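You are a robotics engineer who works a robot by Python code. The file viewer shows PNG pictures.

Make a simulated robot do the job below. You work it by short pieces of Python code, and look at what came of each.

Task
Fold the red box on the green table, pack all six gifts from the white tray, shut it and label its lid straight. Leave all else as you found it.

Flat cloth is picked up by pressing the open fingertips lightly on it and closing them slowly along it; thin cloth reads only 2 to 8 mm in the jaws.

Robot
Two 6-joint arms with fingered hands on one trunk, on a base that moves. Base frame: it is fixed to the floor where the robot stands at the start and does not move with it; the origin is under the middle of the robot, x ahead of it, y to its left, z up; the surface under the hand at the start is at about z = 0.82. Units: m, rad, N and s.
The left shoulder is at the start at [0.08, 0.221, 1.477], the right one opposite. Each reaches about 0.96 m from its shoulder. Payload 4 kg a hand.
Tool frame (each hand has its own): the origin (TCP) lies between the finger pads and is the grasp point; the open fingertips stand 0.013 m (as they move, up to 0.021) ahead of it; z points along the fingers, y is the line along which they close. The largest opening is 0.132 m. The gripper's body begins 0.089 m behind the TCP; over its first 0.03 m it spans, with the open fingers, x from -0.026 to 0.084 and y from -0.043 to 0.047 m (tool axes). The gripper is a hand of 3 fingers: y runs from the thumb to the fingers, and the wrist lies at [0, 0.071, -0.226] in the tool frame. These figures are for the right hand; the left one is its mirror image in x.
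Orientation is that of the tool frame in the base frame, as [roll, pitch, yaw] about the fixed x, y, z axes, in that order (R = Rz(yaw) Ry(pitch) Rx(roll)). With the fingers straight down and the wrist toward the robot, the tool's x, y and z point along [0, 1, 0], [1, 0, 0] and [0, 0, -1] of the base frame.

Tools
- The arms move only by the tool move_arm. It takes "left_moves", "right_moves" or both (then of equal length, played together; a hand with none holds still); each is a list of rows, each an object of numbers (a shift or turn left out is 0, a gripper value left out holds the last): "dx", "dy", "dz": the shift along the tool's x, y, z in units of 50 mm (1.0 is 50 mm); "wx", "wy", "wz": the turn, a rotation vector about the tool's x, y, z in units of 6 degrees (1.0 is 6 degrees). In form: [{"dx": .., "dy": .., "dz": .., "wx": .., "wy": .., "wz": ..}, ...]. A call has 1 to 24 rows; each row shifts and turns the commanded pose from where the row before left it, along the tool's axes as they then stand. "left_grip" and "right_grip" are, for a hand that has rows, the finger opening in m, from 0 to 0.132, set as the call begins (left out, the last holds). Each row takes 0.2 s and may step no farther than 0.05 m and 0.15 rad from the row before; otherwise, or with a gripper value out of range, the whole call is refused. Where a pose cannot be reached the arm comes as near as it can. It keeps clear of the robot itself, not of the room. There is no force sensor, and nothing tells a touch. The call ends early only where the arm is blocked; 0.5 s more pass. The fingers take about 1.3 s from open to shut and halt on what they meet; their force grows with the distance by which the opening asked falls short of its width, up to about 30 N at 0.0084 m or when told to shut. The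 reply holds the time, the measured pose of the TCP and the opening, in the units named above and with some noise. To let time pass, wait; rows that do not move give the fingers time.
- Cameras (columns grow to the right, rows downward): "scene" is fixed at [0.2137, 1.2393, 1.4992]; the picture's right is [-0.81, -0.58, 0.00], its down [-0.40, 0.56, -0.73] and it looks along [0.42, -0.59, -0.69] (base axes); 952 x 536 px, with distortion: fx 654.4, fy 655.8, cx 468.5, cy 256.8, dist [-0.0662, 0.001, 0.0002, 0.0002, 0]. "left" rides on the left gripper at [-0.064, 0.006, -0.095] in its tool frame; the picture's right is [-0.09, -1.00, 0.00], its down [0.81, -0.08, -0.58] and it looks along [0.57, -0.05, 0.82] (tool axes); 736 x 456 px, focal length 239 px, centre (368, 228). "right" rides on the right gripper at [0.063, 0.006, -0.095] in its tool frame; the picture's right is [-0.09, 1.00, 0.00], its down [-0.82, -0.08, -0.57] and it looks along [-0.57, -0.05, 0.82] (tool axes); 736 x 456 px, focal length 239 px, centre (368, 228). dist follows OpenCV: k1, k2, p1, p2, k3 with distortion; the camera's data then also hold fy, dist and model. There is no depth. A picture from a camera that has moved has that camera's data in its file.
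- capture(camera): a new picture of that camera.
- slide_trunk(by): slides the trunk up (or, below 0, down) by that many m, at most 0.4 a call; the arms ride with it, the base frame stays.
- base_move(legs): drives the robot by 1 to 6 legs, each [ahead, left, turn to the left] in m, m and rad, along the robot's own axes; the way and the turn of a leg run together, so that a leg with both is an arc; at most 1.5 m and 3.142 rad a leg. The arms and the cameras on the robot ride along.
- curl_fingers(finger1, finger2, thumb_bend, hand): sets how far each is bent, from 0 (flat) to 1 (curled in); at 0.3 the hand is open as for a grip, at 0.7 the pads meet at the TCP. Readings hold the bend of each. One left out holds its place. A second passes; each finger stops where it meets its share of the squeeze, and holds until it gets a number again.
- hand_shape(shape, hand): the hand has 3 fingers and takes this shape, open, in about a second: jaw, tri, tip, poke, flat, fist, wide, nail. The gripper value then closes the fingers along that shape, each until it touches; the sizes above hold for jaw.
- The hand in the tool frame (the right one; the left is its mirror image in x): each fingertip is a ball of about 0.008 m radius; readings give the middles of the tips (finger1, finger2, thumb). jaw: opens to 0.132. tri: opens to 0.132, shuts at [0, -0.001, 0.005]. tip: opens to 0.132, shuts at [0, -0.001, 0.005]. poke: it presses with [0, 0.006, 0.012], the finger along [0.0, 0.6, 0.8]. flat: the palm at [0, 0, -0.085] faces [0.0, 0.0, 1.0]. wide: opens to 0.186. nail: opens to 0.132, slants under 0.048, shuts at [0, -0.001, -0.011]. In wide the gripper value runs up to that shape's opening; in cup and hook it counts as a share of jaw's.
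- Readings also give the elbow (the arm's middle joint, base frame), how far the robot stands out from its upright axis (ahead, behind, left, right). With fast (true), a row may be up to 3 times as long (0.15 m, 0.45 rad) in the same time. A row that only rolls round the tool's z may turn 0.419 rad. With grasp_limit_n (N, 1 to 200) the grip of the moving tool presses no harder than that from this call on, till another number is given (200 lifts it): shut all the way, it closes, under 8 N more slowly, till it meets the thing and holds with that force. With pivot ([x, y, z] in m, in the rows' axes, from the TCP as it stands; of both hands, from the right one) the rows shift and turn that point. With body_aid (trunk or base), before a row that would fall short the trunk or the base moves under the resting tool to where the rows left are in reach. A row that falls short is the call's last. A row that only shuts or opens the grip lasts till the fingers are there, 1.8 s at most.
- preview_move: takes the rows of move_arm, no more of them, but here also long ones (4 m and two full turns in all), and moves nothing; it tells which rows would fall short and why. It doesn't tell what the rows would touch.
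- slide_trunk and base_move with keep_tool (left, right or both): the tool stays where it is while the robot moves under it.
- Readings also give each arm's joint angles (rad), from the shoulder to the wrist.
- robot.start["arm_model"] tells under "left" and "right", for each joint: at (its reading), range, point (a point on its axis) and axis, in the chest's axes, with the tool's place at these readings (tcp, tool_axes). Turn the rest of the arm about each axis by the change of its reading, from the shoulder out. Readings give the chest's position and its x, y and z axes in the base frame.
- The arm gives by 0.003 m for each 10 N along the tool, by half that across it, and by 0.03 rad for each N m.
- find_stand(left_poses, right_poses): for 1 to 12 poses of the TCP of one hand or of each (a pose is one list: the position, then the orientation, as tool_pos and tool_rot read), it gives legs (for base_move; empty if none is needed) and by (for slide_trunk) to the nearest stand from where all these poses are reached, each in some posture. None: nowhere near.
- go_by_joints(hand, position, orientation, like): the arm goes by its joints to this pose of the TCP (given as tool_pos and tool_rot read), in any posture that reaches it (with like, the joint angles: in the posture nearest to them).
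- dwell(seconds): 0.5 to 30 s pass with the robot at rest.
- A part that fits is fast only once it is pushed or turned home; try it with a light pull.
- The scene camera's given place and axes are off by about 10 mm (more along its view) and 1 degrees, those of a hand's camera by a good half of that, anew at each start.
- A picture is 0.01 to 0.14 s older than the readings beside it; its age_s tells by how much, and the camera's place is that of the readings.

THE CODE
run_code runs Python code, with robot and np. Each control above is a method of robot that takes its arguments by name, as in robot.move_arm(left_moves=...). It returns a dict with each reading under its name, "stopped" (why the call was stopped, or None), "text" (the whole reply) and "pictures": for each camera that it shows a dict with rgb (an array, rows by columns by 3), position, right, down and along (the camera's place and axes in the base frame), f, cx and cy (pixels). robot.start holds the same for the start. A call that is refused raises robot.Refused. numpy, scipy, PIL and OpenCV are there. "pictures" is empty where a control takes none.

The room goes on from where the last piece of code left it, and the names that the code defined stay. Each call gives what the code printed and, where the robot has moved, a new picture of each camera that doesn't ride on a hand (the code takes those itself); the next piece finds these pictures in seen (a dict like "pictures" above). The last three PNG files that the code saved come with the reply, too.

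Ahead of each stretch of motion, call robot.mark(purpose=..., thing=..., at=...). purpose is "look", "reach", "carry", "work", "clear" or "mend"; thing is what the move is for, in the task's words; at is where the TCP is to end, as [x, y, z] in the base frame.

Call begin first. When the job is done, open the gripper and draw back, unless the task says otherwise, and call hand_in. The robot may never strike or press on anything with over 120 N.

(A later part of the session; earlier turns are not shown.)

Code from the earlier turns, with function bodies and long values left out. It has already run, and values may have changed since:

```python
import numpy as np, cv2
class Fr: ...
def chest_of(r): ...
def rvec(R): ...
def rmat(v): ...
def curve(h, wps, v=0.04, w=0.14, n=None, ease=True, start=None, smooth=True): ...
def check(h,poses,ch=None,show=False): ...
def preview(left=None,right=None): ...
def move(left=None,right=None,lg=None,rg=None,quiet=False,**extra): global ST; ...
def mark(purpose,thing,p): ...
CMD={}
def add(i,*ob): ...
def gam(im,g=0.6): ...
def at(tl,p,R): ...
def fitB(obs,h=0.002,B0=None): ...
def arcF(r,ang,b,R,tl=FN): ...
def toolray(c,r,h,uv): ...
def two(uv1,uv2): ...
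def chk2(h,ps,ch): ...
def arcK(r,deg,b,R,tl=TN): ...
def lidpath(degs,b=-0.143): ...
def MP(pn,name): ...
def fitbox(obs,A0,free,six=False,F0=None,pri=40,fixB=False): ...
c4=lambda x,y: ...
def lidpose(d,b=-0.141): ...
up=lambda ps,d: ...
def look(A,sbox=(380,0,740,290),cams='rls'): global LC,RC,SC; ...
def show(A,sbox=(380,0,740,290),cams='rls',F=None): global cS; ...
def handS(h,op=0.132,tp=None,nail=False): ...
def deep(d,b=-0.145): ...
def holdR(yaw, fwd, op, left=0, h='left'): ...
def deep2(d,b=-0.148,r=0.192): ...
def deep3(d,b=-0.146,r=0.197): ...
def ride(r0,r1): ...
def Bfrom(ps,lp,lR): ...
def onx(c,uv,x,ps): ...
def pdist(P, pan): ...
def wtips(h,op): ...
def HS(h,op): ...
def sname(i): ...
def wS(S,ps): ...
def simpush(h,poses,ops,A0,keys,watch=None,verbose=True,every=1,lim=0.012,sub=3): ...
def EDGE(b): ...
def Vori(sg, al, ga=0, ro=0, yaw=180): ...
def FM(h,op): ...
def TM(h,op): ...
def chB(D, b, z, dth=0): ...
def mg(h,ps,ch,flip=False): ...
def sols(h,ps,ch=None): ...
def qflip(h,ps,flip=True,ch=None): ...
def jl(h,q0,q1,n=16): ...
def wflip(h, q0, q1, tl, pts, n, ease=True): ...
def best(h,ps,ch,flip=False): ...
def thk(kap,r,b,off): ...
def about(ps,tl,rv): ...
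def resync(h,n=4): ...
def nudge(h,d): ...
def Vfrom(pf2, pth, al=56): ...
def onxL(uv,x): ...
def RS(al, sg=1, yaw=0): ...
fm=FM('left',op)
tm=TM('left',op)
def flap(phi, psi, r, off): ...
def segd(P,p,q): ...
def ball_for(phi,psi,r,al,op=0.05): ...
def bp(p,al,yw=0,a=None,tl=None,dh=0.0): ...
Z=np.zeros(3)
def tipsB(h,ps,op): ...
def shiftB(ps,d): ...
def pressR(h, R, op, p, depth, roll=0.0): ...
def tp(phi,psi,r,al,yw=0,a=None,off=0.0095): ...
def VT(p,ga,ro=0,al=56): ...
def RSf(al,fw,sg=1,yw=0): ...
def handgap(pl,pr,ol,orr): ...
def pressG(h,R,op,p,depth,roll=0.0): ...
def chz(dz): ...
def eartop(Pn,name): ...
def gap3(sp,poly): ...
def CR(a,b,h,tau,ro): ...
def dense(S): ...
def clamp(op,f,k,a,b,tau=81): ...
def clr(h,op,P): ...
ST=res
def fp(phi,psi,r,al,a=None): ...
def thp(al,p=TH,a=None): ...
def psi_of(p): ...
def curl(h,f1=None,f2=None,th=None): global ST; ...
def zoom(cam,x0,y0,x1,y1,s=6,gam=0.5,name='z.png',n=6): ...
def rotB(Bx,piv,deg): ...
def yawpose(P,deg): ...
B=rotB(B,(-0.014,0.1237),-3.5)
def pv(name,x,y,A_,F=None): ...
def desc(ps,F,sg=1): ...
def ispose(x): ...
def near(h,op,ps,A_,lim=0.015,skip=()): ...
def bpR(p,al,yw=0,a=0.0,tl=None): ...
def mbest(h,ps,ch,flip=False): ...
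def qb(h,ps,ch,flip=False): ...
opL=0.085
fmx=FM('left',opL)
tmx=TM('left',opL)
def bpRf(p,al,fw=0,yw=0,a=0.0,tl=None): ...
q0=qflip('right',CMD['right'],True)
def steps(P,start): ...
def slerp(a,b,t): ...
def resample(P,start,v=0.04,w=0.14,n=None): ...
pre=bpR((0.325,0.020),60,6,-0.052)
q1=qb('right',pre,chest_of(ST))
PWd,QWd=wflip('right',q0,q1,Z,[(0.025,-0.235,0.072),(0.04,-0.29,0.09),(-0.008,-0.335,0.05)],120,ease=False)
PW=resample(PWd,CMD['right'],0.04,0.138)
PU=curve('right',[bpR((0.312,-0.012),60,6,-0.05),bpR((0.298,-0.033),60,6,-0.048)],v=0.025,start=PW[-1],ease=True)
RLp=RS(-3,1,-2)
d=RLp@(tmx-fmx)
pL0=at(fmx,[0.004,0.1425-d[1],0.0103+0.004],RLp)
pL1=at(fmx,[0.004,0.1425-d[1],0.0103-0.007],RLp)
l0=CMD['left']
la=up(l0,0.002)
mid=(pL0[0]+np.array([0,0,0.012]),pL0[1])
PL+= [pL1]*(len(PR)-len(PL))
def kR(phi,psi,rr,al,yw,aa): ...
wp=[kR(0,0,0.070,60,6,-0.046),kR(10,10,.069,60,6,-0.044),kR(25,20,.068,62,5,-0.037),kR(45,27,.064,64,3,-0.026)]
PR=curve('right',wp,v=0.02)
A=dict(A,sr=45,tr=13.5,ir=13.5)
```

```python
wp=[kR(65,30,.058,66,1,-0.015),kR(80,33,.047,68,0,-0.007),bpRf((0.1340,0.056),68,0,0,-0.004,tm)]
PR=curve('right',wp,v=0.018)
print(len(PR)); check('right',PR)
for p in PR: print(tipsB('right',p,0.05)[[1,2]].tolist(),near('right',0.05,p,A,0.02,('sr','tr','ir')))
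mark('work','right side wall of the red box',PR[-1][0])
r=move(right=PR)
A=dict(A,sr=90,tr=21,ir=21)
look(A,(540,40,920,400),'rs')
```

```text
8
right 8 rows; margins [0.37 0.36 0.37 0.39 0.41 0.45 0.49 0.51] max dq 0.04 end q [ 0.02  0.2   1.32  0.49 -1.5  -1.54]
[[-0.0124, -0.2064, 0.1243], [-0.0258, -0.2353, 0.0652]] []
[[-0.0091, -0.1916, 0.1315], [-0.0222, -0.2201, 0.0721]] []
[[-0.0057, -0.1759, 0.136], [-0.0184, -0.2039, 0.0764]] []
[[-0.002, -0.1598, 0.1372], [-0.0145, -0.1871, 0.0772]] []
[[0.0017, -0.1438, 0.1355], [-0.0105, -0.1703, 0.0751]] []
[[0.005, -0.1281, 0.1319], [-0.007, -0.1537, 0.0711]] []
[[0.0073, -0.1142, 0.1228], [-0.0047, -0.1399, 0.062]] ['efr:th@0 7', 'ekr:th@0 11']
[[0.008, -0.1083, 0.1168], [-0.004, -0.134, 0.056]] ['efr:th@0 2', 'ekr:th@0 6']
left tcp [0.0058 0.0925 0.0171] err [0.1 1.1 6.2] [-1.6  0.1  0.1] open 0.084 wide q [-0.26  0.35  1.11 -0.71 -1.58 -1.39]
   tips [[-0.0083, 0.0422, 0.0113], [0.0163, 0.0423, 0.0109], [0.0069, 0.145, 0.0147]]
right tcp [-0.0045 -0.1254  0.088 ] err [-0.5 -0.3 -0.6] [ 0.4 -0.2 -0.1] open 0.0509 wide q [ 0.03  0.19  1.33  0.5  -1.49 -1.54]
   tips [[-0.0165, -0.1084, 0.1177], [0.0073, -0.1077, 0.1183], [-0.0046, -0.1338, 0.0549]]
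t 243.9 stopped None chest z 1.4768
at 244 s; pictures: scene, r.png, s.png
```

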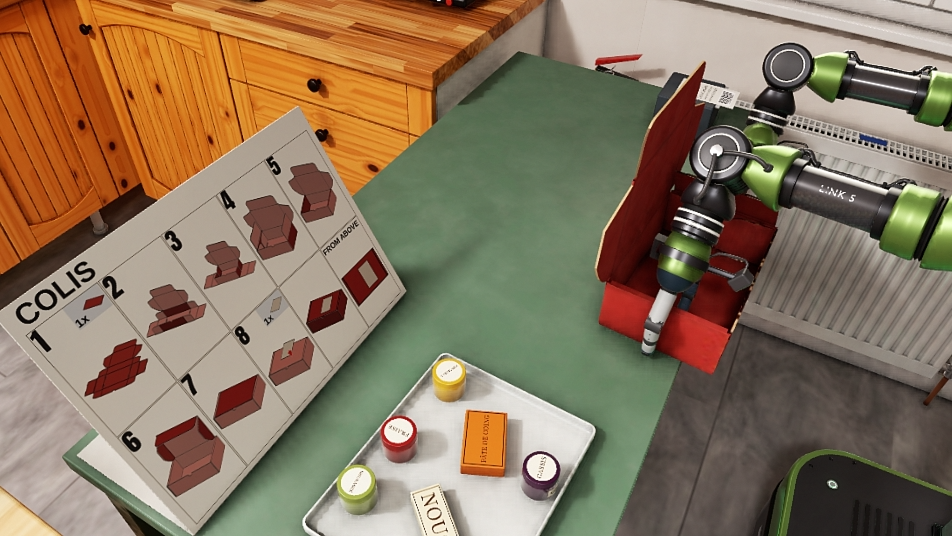

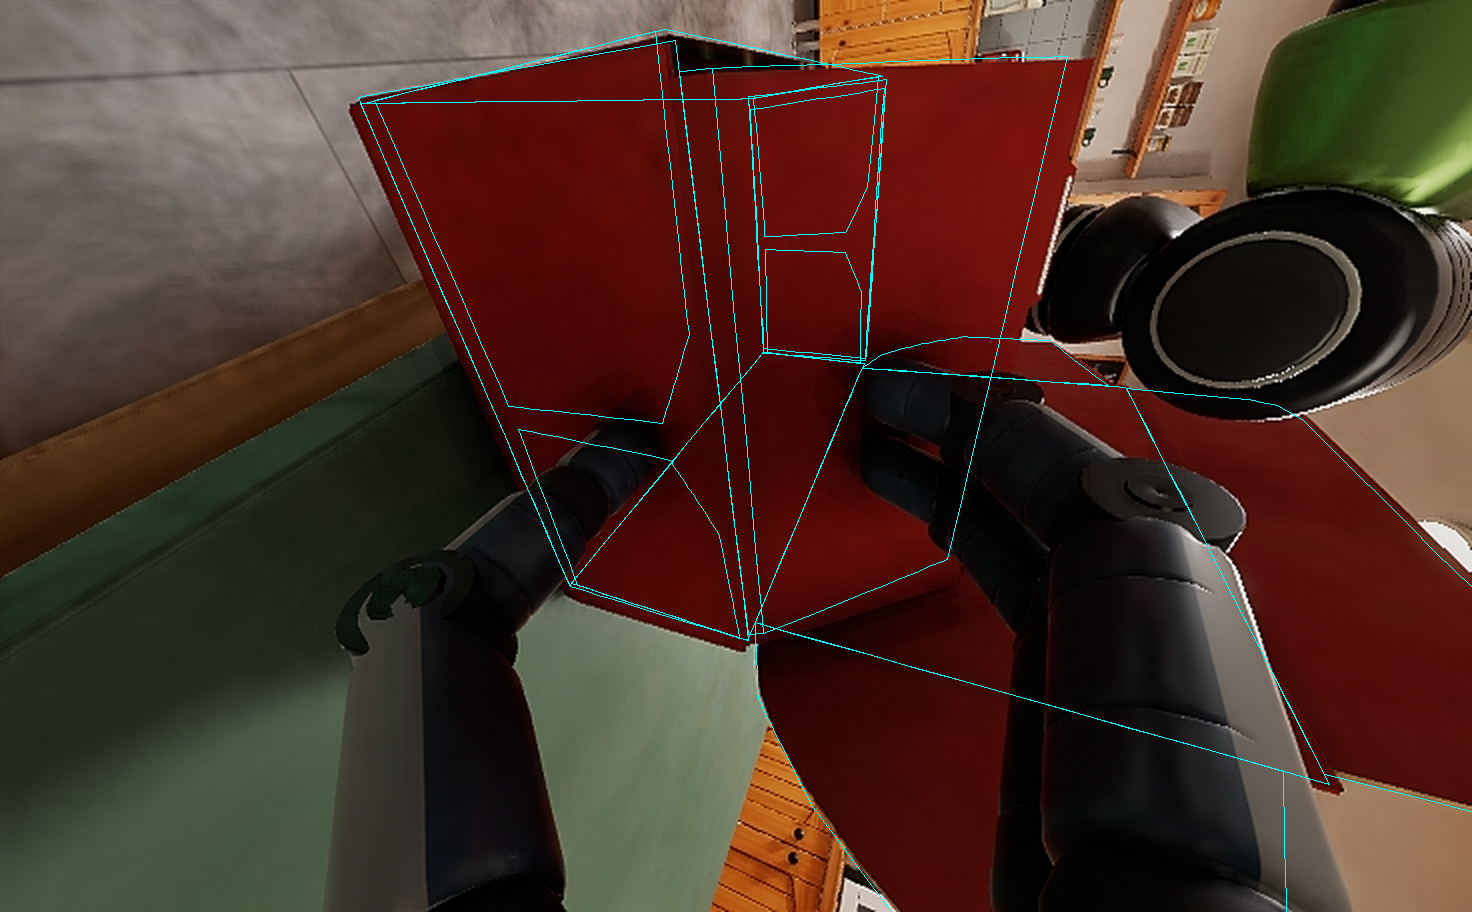

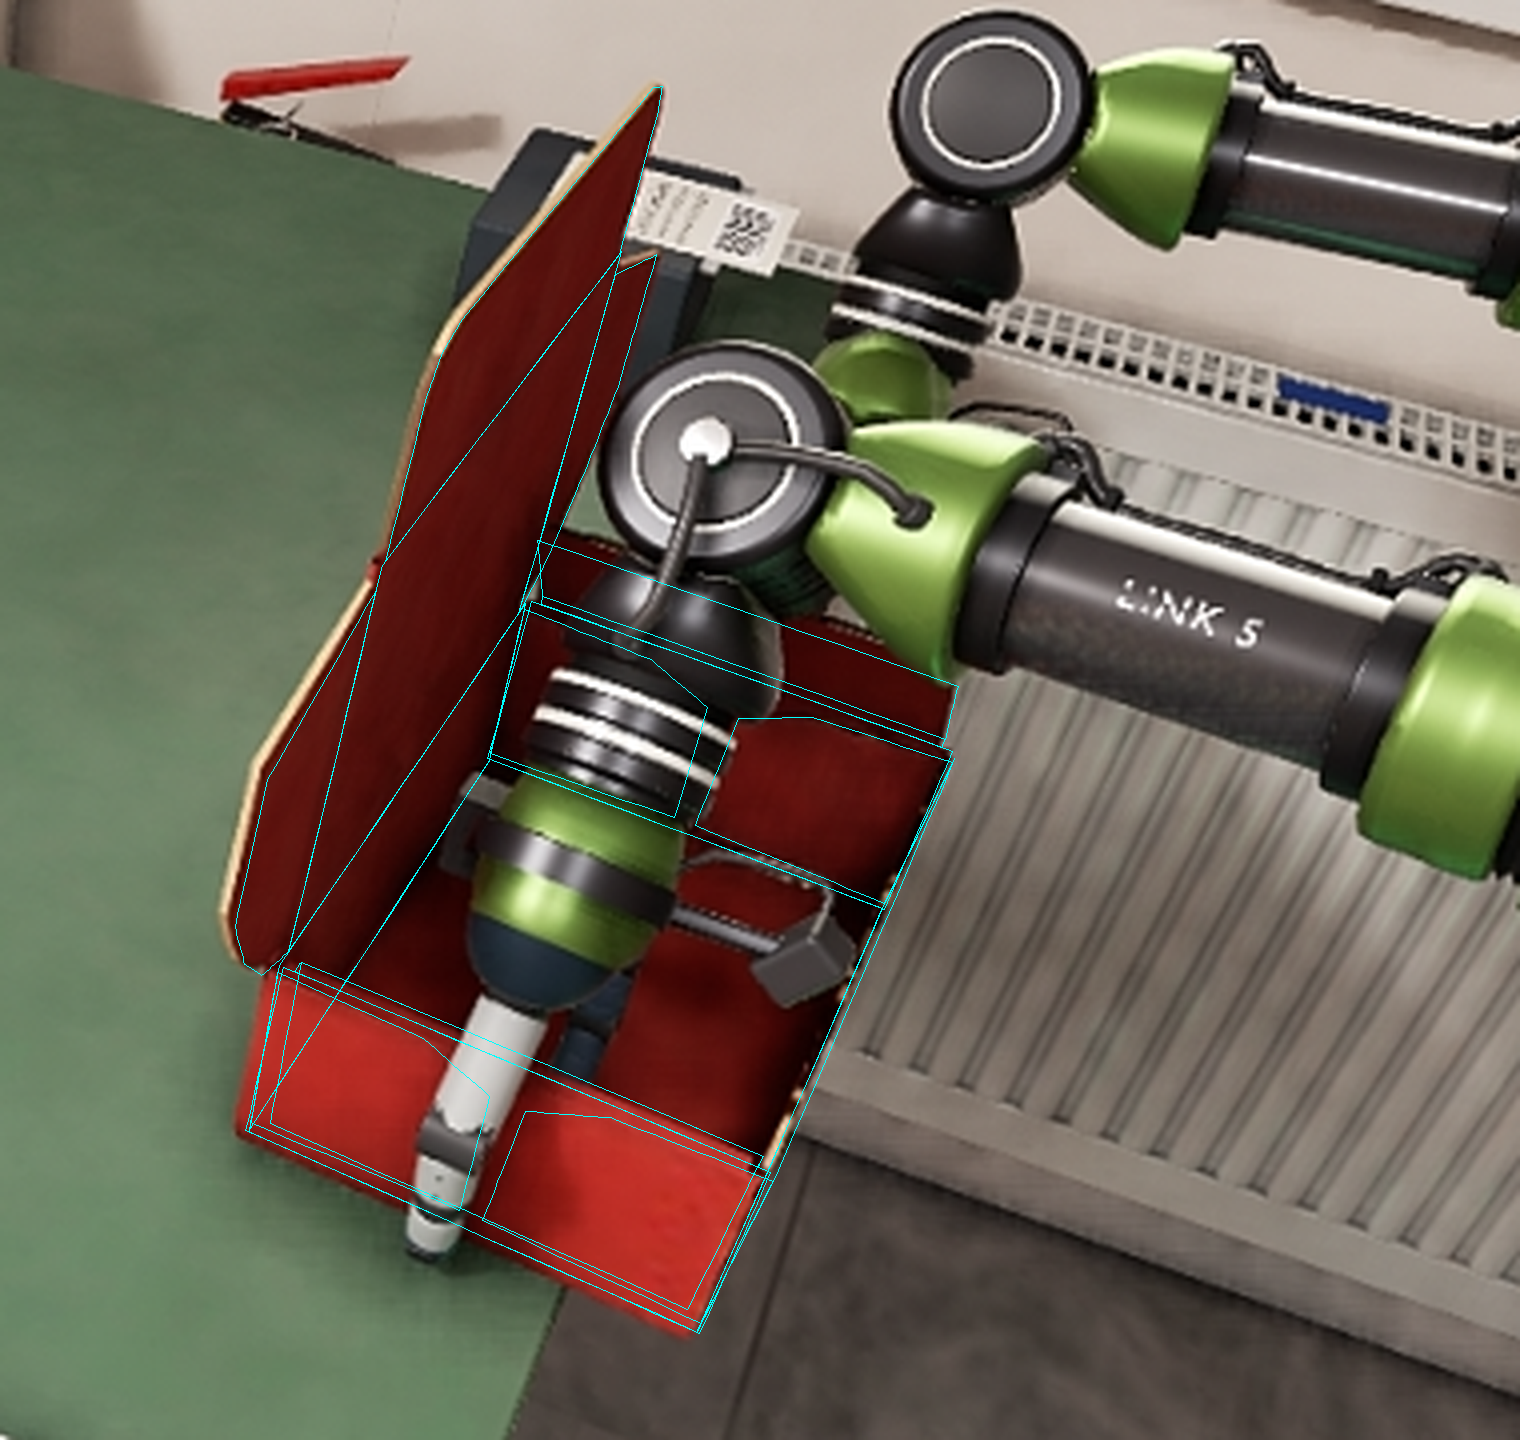

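```python
aR=-0.003
wp=[bpRf((0.1335,hh),al,fw,0,aR,tm) for al,hh,fw in [(52,0.056,0),(36,0.056,0),(20,0.056,2),(6,0.052,4),(-6,0.047,6)]]
PR=curve('right',wp,v=0.02,w=0.105)
n=len(PR); print(n); check('right',PR)
tmL=TM('left',opL)
def stopL(al,b=0.1365,hh=0.026): return at(tmL,[0.004,b,hh],RS(al,1,-2))
l0=CMD['left']; print(B.l(l0[0]+l0[1]@tmL))
PLr=curve('left',[stopL(3,0.139,0.020),stopL(14,0.1365,0.024),stopL(30,0.1365,0.028)],v=0.02,w=0.12)
k=5
PL=[l0]*k+PLr; PL+=[PL[-1]]*(n-len(PL)); print(len(PLr),len(PL)); check('left',PL)
for pl,pr in zip(PL,PR):
    f=B.l(pr[0]+pr[1]@fm)
    print(round(desc(pr,B,-1)[1]),psi_of(np.array([-f[1],f[2]])),'gap',round(handgap(pl,pr,opL,0.05),3),near('left',opL,pl,A,0.006,('base','efl','ekl')),near('right',0.05,pr,A,0.02,('sr','tr','ir','efr','ekr')))
fin=[bpRf((0.1225,0.030),-12,7,0,aR,Z),bpRf((0.1165,0.0245),-20,7,0,aR,Z)]
print([round(handgap(PL[-1],p,opL,0.01),3) for p in fin],[mbest('right',p,chest_of(ST)) for p in fin])
```

```text
14
right 14 rows; margins [0.49 0.46 0.42 0.38 0.34 0.3  0.27 0.24 0.21 0.18 0.16 0.15 0.13 0.13] max dq 0.11 end q [-0.57  0.48  0.98 -0.7  -1.88 -0.94]
[0.0075 0.1425 0.0096]
6 14
left 14 rows; margins [0.44 0.44 0.44 0.44 0.44 0.42 0.41 0.41 0.41 0.41 0.41 0.41 0.41 0.41] max dq 0.12 end q [ 0.    0.32  1.29 -0.17 -1.59 -1.7 ]
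65 [46.122  0.033] gap 0.107 ['sl:th@90 -0', 'tl:th@94 0', 'table:f1@0 -4'] []
59 [56.141  0.034] gap 0.102 ['sl:th@90 -0', 'tl:th@94 0', 'table:f1@0 -4'] []
54 [65.39   0.035] gap 0.097 ['sl:th@90 -0', 'tl:th@94 0', 'table:f1@0 -4'] []
48 [73.935  0.037] gap 0.092 ['sl:th@90 -0', 'tl:th@94 0', 'table:f1@0 -4'] []
42 [82.027  0.039] gap 0.086 ['sl:th@90 -0', 'tl:th@94 0', 'table:f1@0 -4'] []
36 [89.506  0.041] gap 0.096 ['sl:th@86 5'] []
31 [96.269  0.043] gap 0.096 ['sl:th@0 5'] []
25 [102.641   0.046] gap 0.094 ['sl:th@0 3'] []
20 [109.069   0.049] gap 0.094 ['sl:th@0 2'] []
14 [116.033   0.052] gap 0.094 ['sl:th@0 3'] []
8 [123.02    0.055] gap 0.091 ['sl:th@0 3'] []
2 [129.478   0.059] gap 0.086 ['sl:th@0 3'] []
-3 [135.494   0.064] gap 0.074 ['sl:th@0 3'] []
-6 [138.359   0.067] gap 0.064 ['sl:th@0 3'] []
[np.float64(0.072), np.float64(0.036)] [np.float64(0.159105591296119), np.float64(0.21030568103029834)]
at 244 s; pictures: none, as the robot has not moved
```

```python
PLr=curve('left',[stopL(3,0.139,0.020),stopL(14,0.136,0.024),stopL(27,0.1355,0.028)],n=6)
PL=[l0]*k+PLr; PL+=[PL[-1]]*(n-len(PL))
mark('work','right inner wall of the red box',PR[-1][0])
r=move(left=PL,right=PR)
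A=dict(A,sr=90,tr=69,ir=69)
look(A,(540,40,920,400),'rls')
```

```text
left tcp [0.0007 0.0904 0.0513] err [-1.8 -1.5 -3.4] [0.3 0.  0.3] open 0.0846 wide q [-0.04  0.3   1.32 -0.23 -1.6  -1.66]
   tips [[-0.013, 0.0439, 0.0689], [0.0114, 0.042, 0.0699], [0.0014, 0.1356, 0.0245]]
right tcp [-0.0023 -0.0991  0.0485] err [0.8 0.7 1. ] [-0.1  0.1 -0.1] open 0.0509 wide q [-0.58  0.46  1.01 -0.7  -1.89 -0.95]
   tips [[-0.0128, -0.067, 0.038], [0.0103, -0.0667, 0.0414], [-0.0024, -0.1332, 0.0477]]
t 248.3 stopped None chest z 1.477
at 248 s; pictures: scene, r.png, l.png, s.png
```

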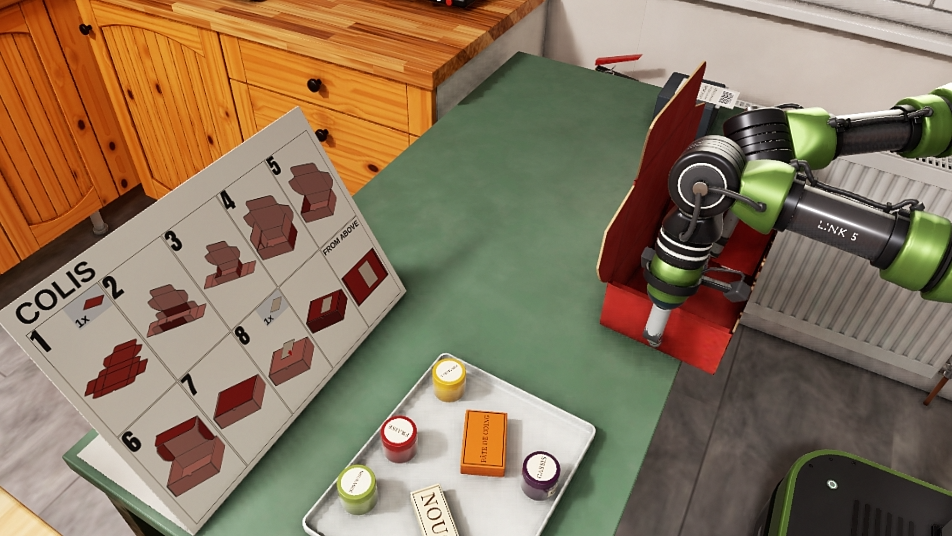

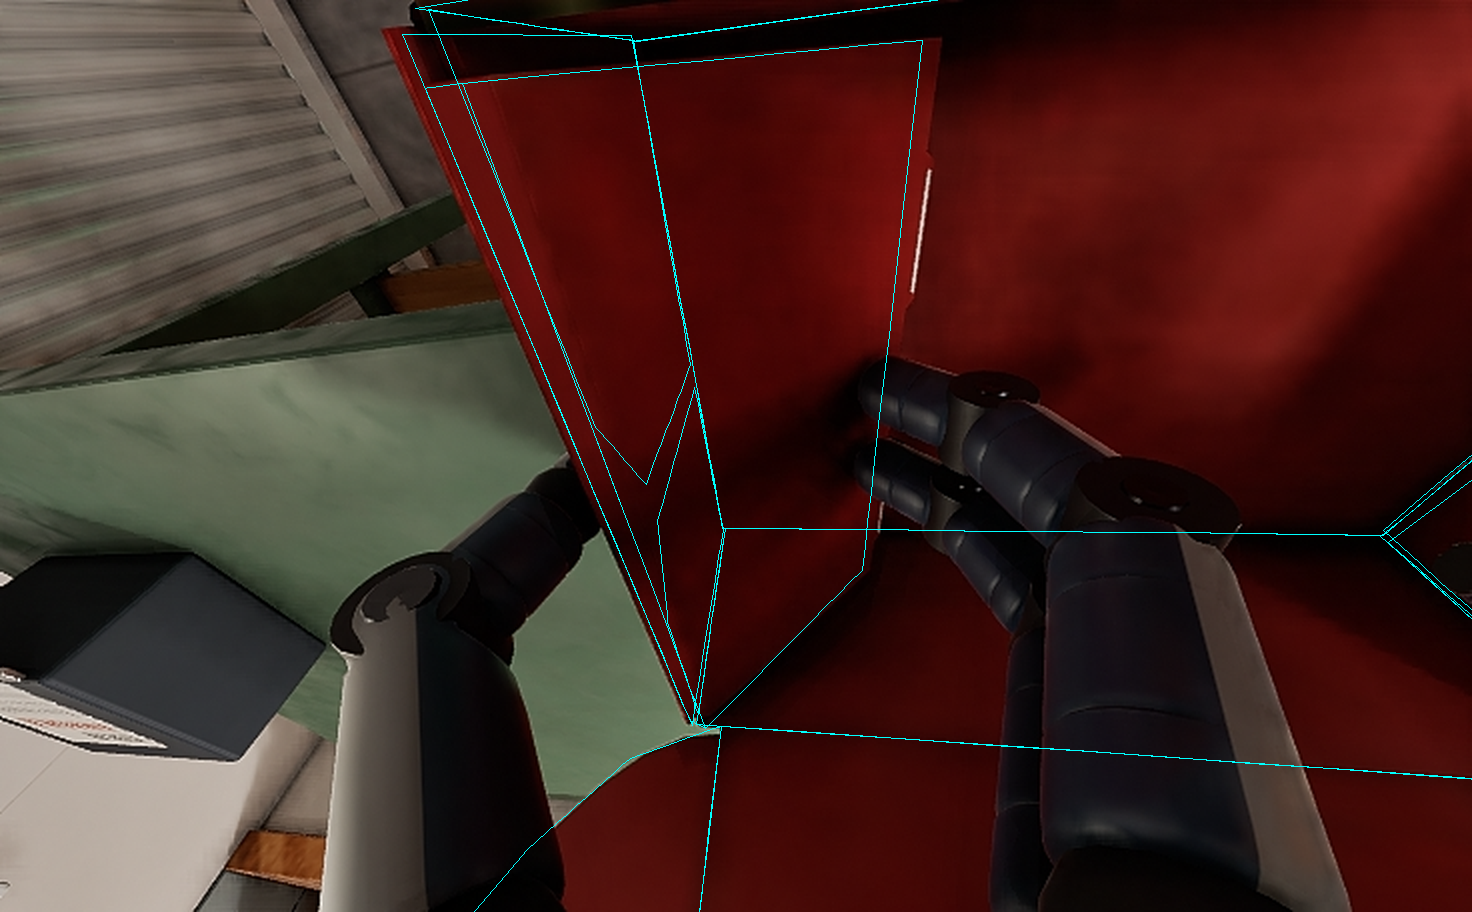

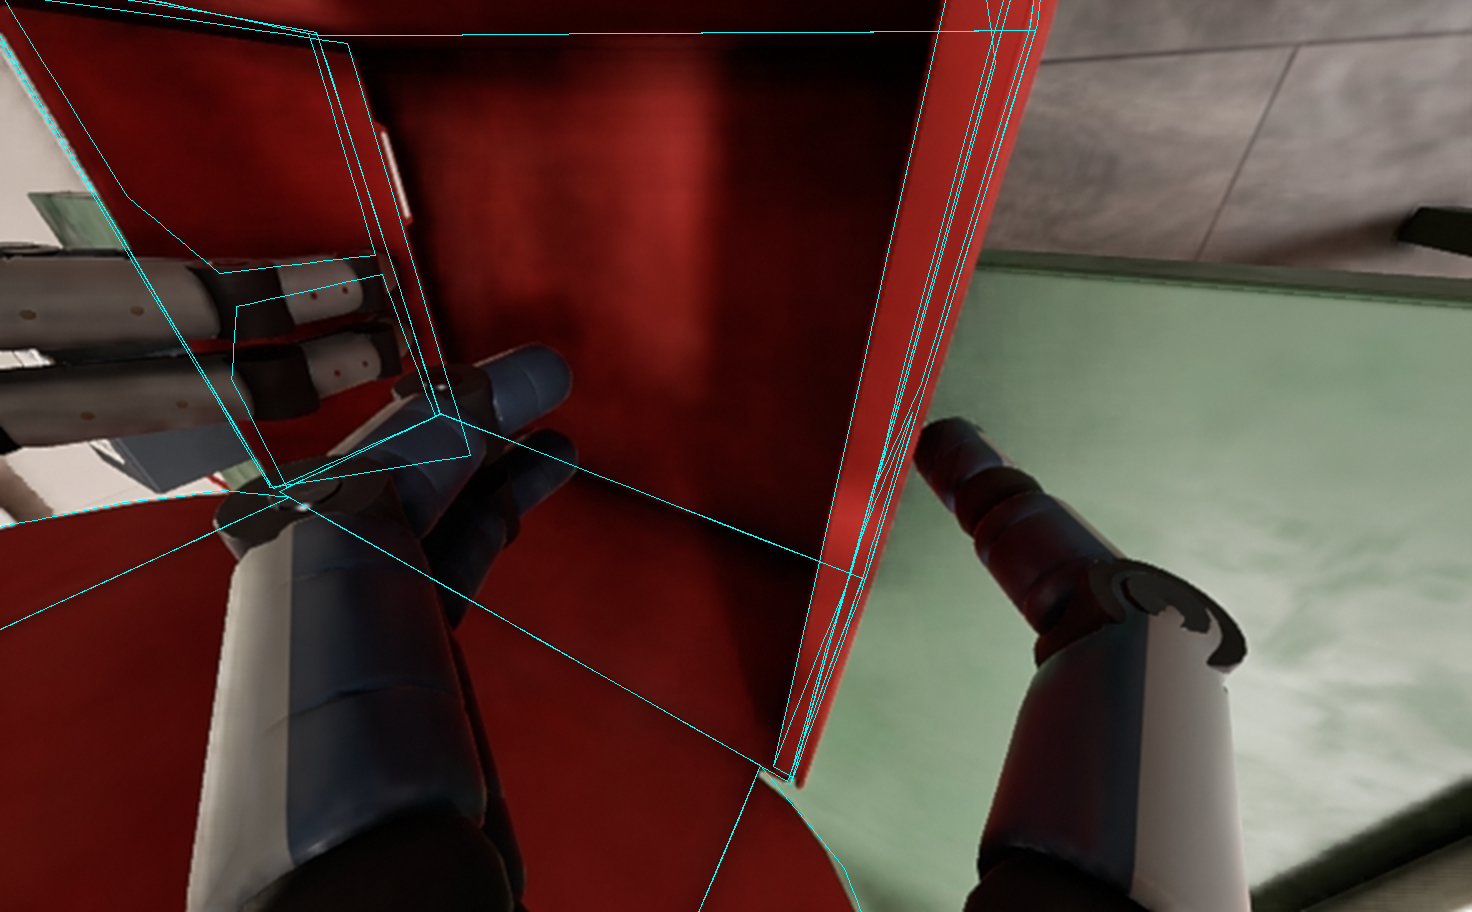

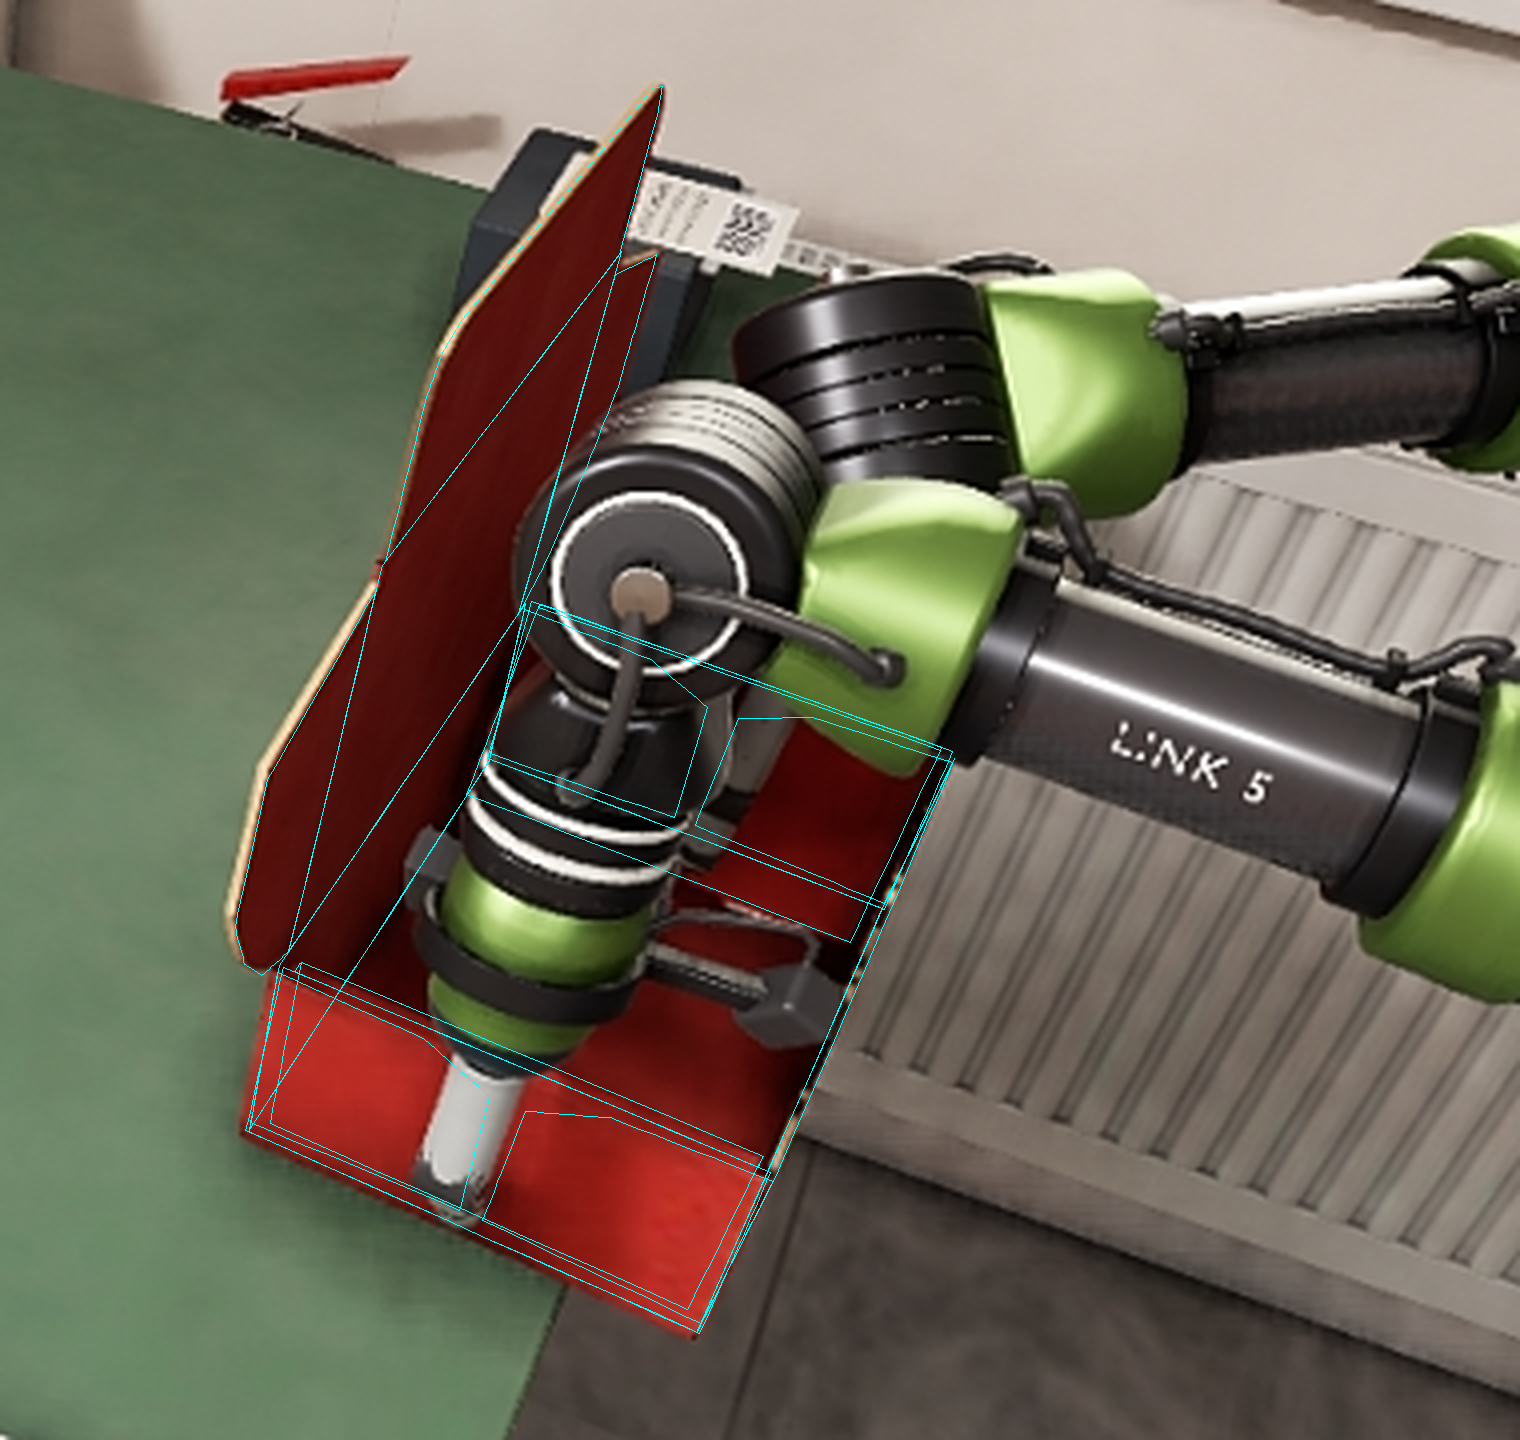

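```python
fin=[bpRf((0.1225,0.030),-12,7,0,aR,Z),bpRf((0.1165,0.0245),-20,7,0,aR,Z)]
PR=[slerp(CMD['right'],fin[0],t) for t in (0.3,0.65,0.9,1.0)]
mark('work','right inner wall of the red box',PR[-1][0])
r=move(right=PR,rg=0.0)
A=dict(A,sr=90,tr=90,ir=90)
look(None,(540,40,920,400),'rl')
```

```text
left tcp [0.0008 0.0905 0.0514] err [-1.7 -1.4 -3.3] [0.3 0.  0.3] open 0.0845 wide q [-0.04  0.3   1.32 -0.23 -1.6  -1.66]
   tips [[-0.0129, 0.044, 0.069], [0.0115, 0.0421, 0.07], [0.0015, 0.1357, 0.0246]]
right tcp [-0.0033 -0.1225  0.032 ] err [-0.3  0.   2. ] [0.2 0.  0.3] open 0.0299 wide q [-0.58  0.48  0.9  -0.78 -1.87 -0.9 ]
   tips [[-0.0137, -0.1021, 0.0207], [0.0094, -0.1038, 0.0243], [-0.0037, -0.1452, 0.0342]]
t 250.5 stopped None chest z 1.4769
at 251 s; pictures: scene, r.png, l.png
```

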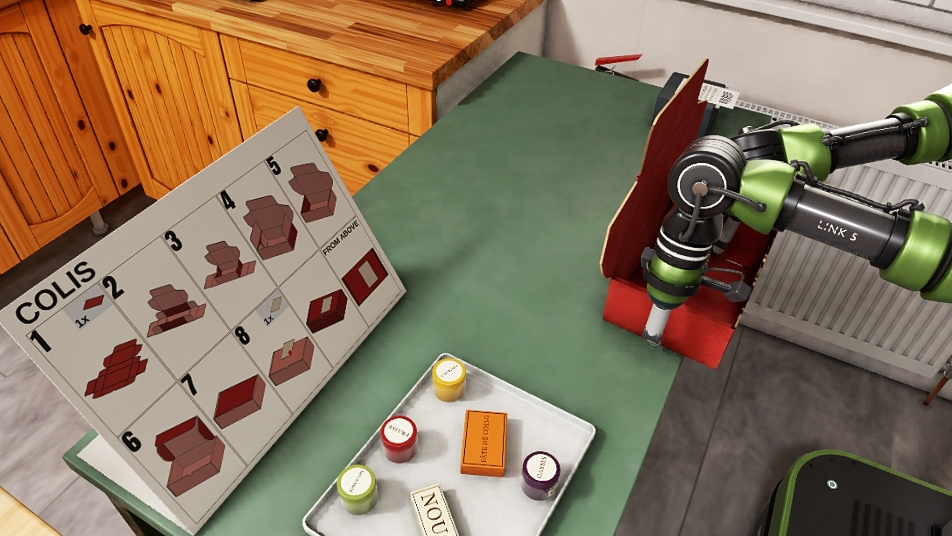

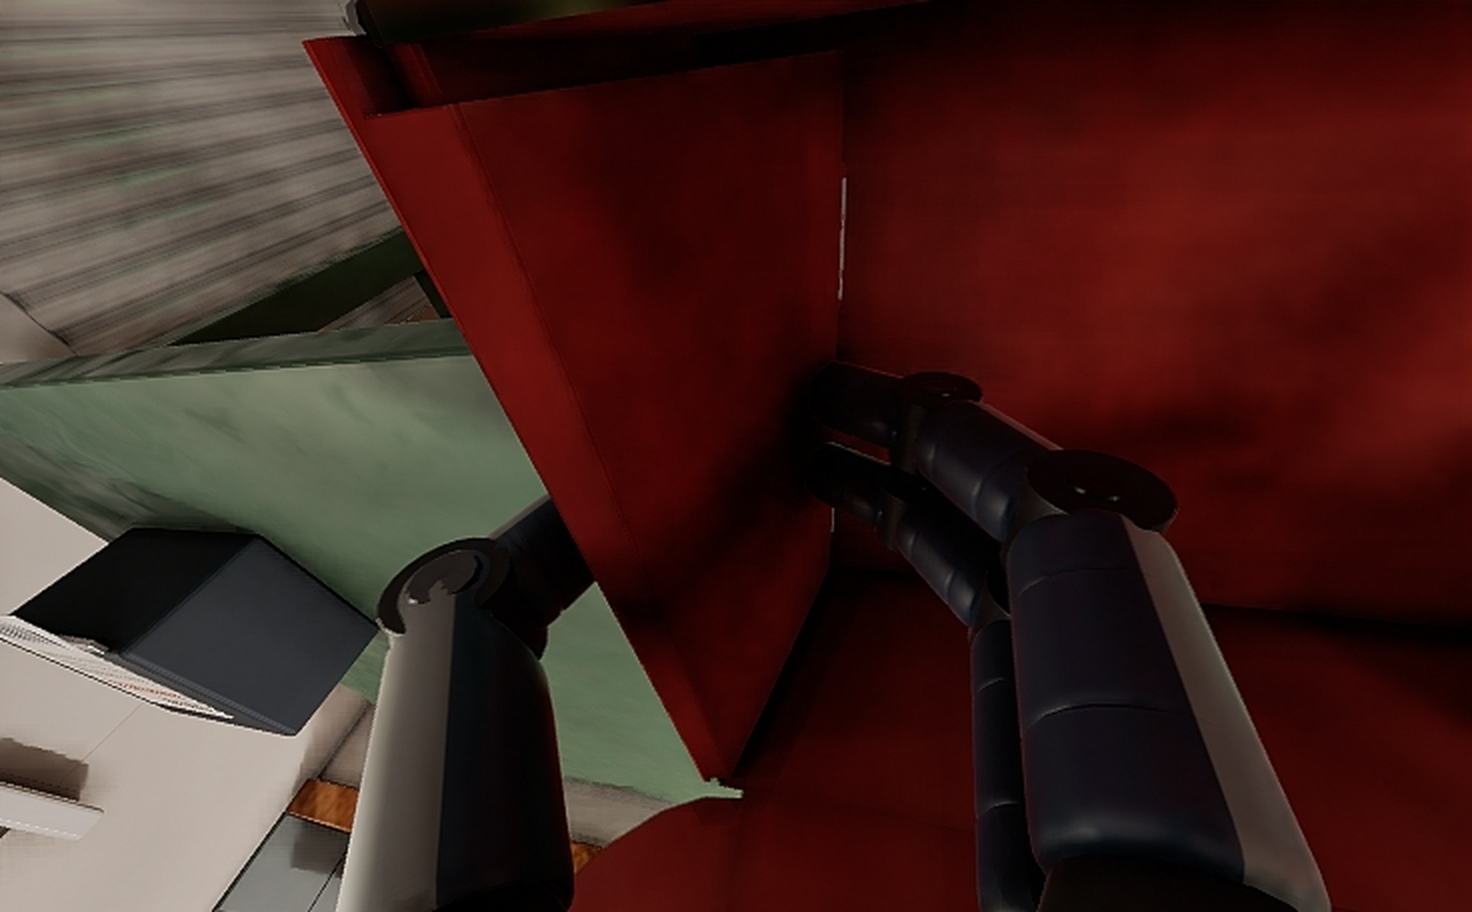

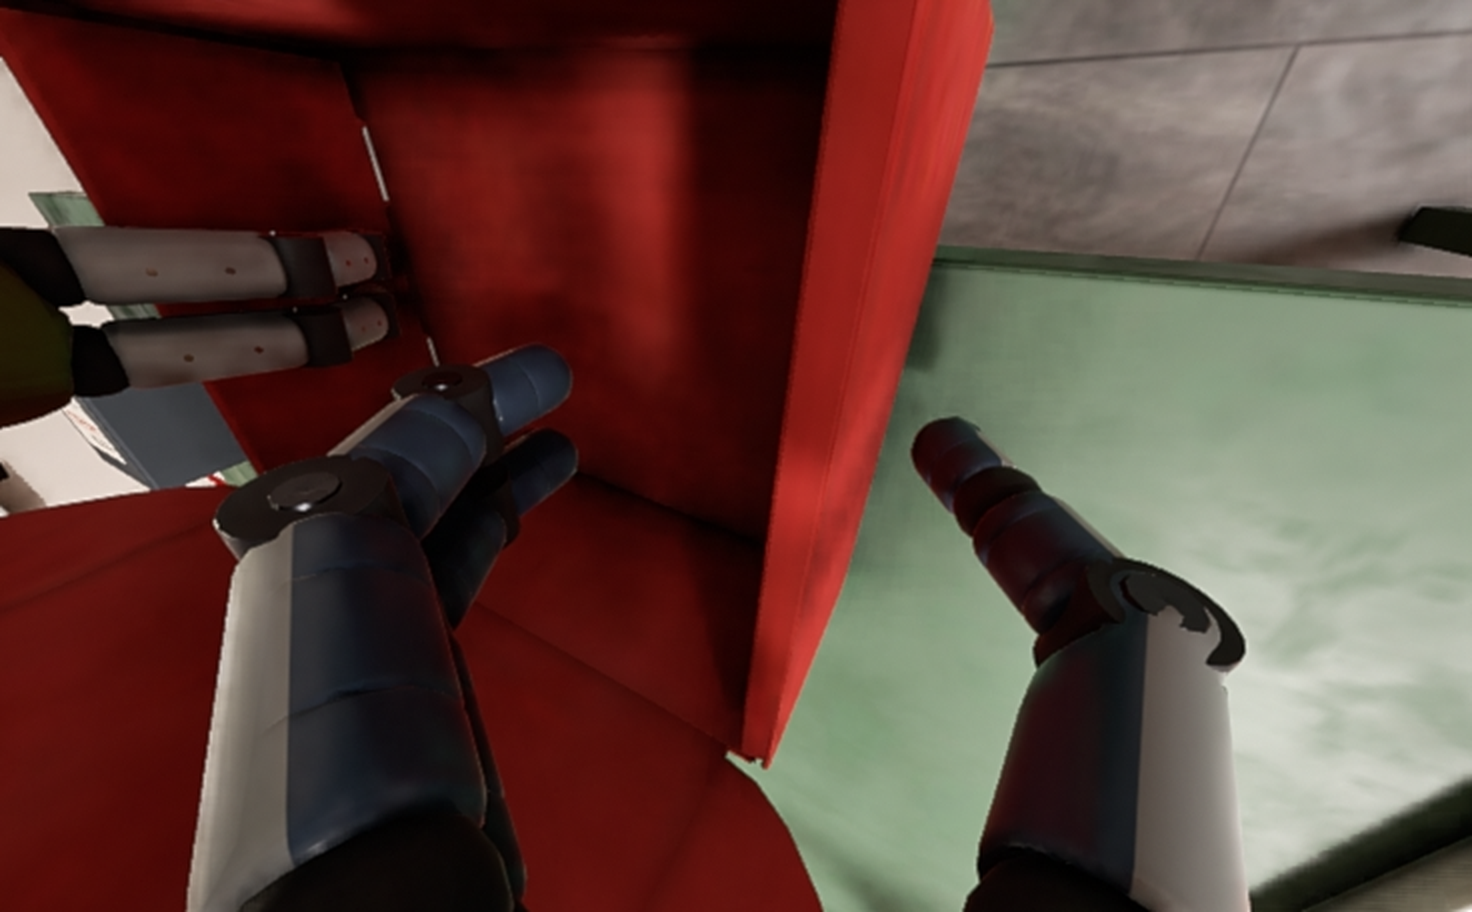

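```python
look(None,(540,40,920,400),'rl')
```

```text
at 251 s; pictures: r.png, l.png
```

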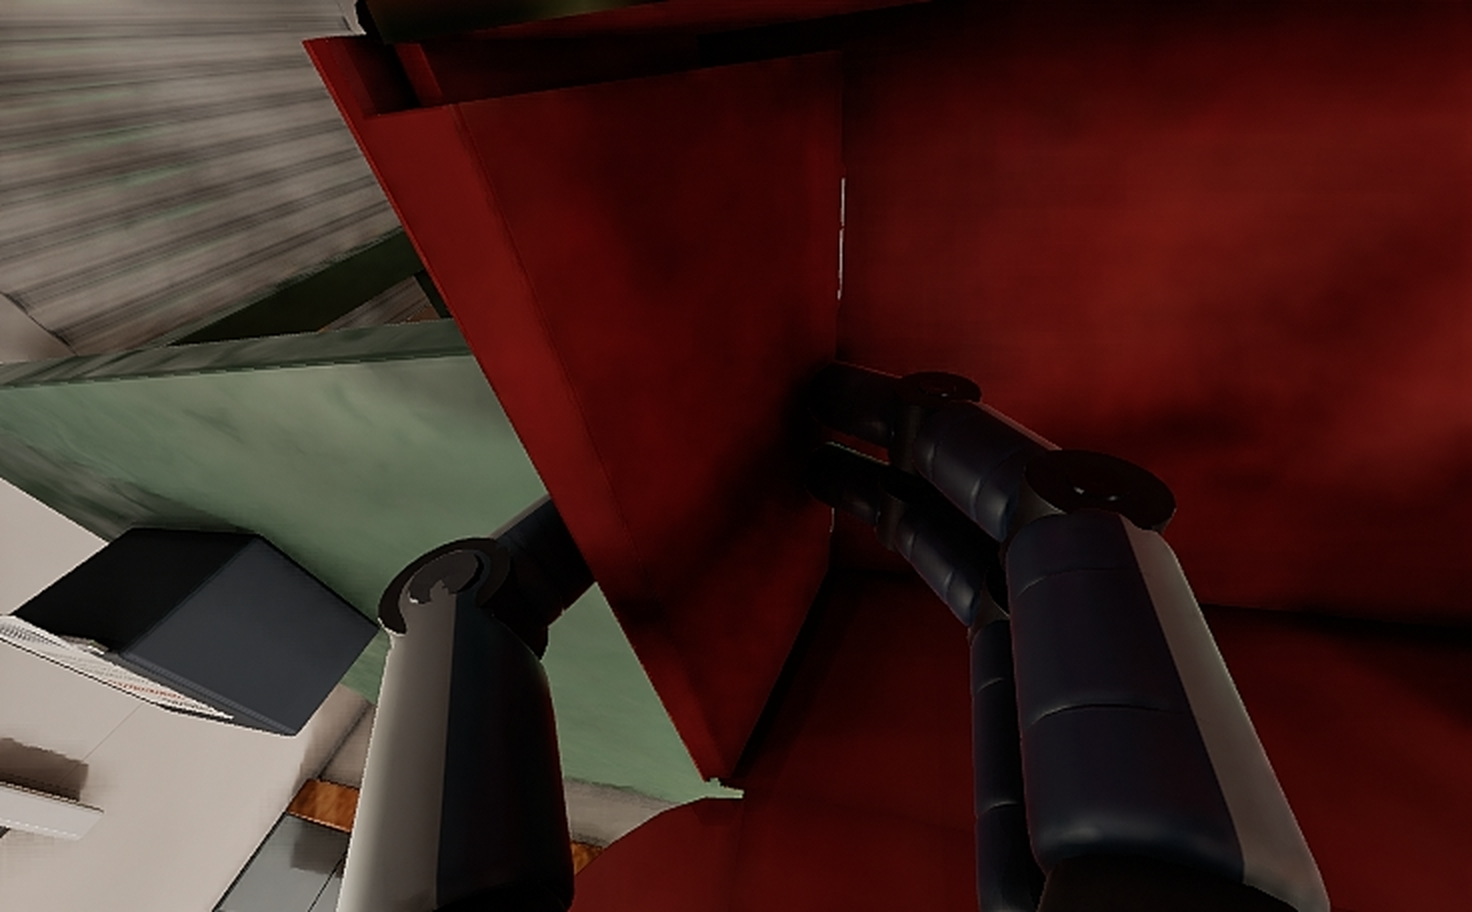

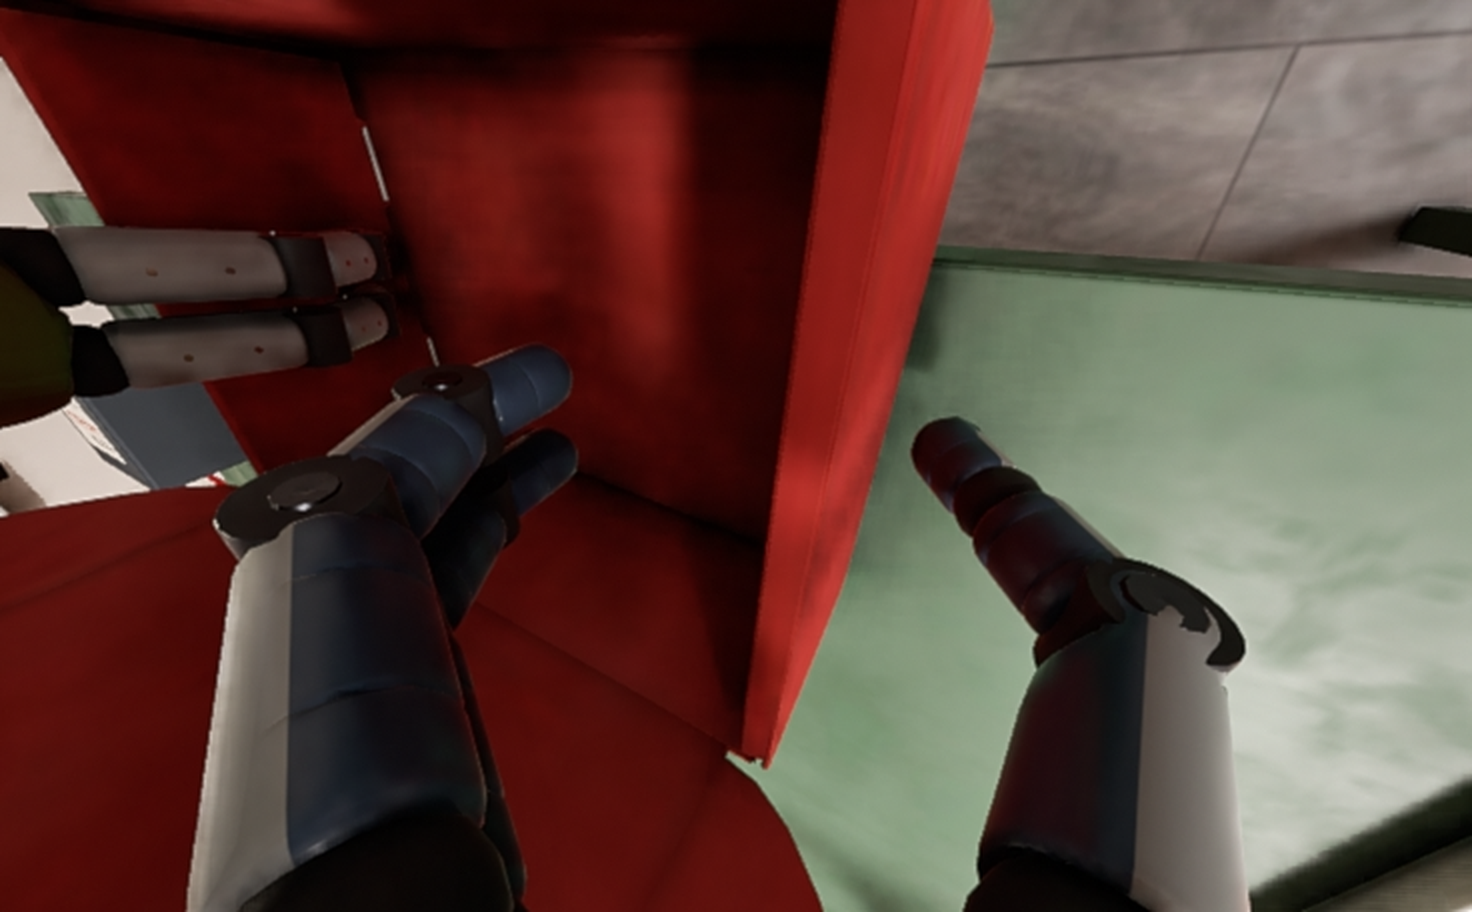

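```python
o=B.w([0,-0.0075,0]); B=Fr(o[0],o[1],B.th,0.8212)
tR=bpRf((0.1105,0.0265),-20,7,0,aR,Z)
PR=[slerp(CMD['right'],tR,t) for t in (0.1,0.35,0.7,1.0,1.0)]
tL=stopL(27,0.1335,0.030)
PL=[slerp(CMD['left'],tL,t) for t in (0.6,1,1,1,1)]
check('right',PR); print(handgap(tL,tR,opL,0.02))
mark('work','right inner wall of the red box',PR[-1][0])
r=move(left=PL,right=PR,rg=0.0)
look(None,(540,40,920,400),'rl')
```

```text
right 5 rows; margins [0.13 0.13 0.13 0.14 0.14] max dq 0.13 end q [-0.62  0.64  0.55 -0.82 -1.87 -0.76]
0.025936310537424026
left tcp [0.0025 0.092  0.0553] err [-0.   2.1 -1.4] [0.3 0.1 0.4] open 0.0877 wide q [-0.05  0.3   1.33 -0.23 -1.61 -1.65]
   tips [[-0.0111, 0.0455, 0.0729], [0.0132, 0.0436, 0.0739], [0.0035, 0.1402, 0.0281]]
right tcp [-0.0027 -0.1117  0.0274] err [ 0.3 -1.2  0.9] [-0.1  0.1 -0.2] open 0.0176 wide q [-0.62  0.64  0.56 -0.82 -1.87 -0.76]
   tips [[-0.0137, -0.1034, 0.022], [0.0102, -0.1038, 0.0235], [-0.0023, -0.1249, 0.0308]]
t 252.3 stopped None chest z 1.477
at 252 s; pictures: scene, r.png, l.png
```

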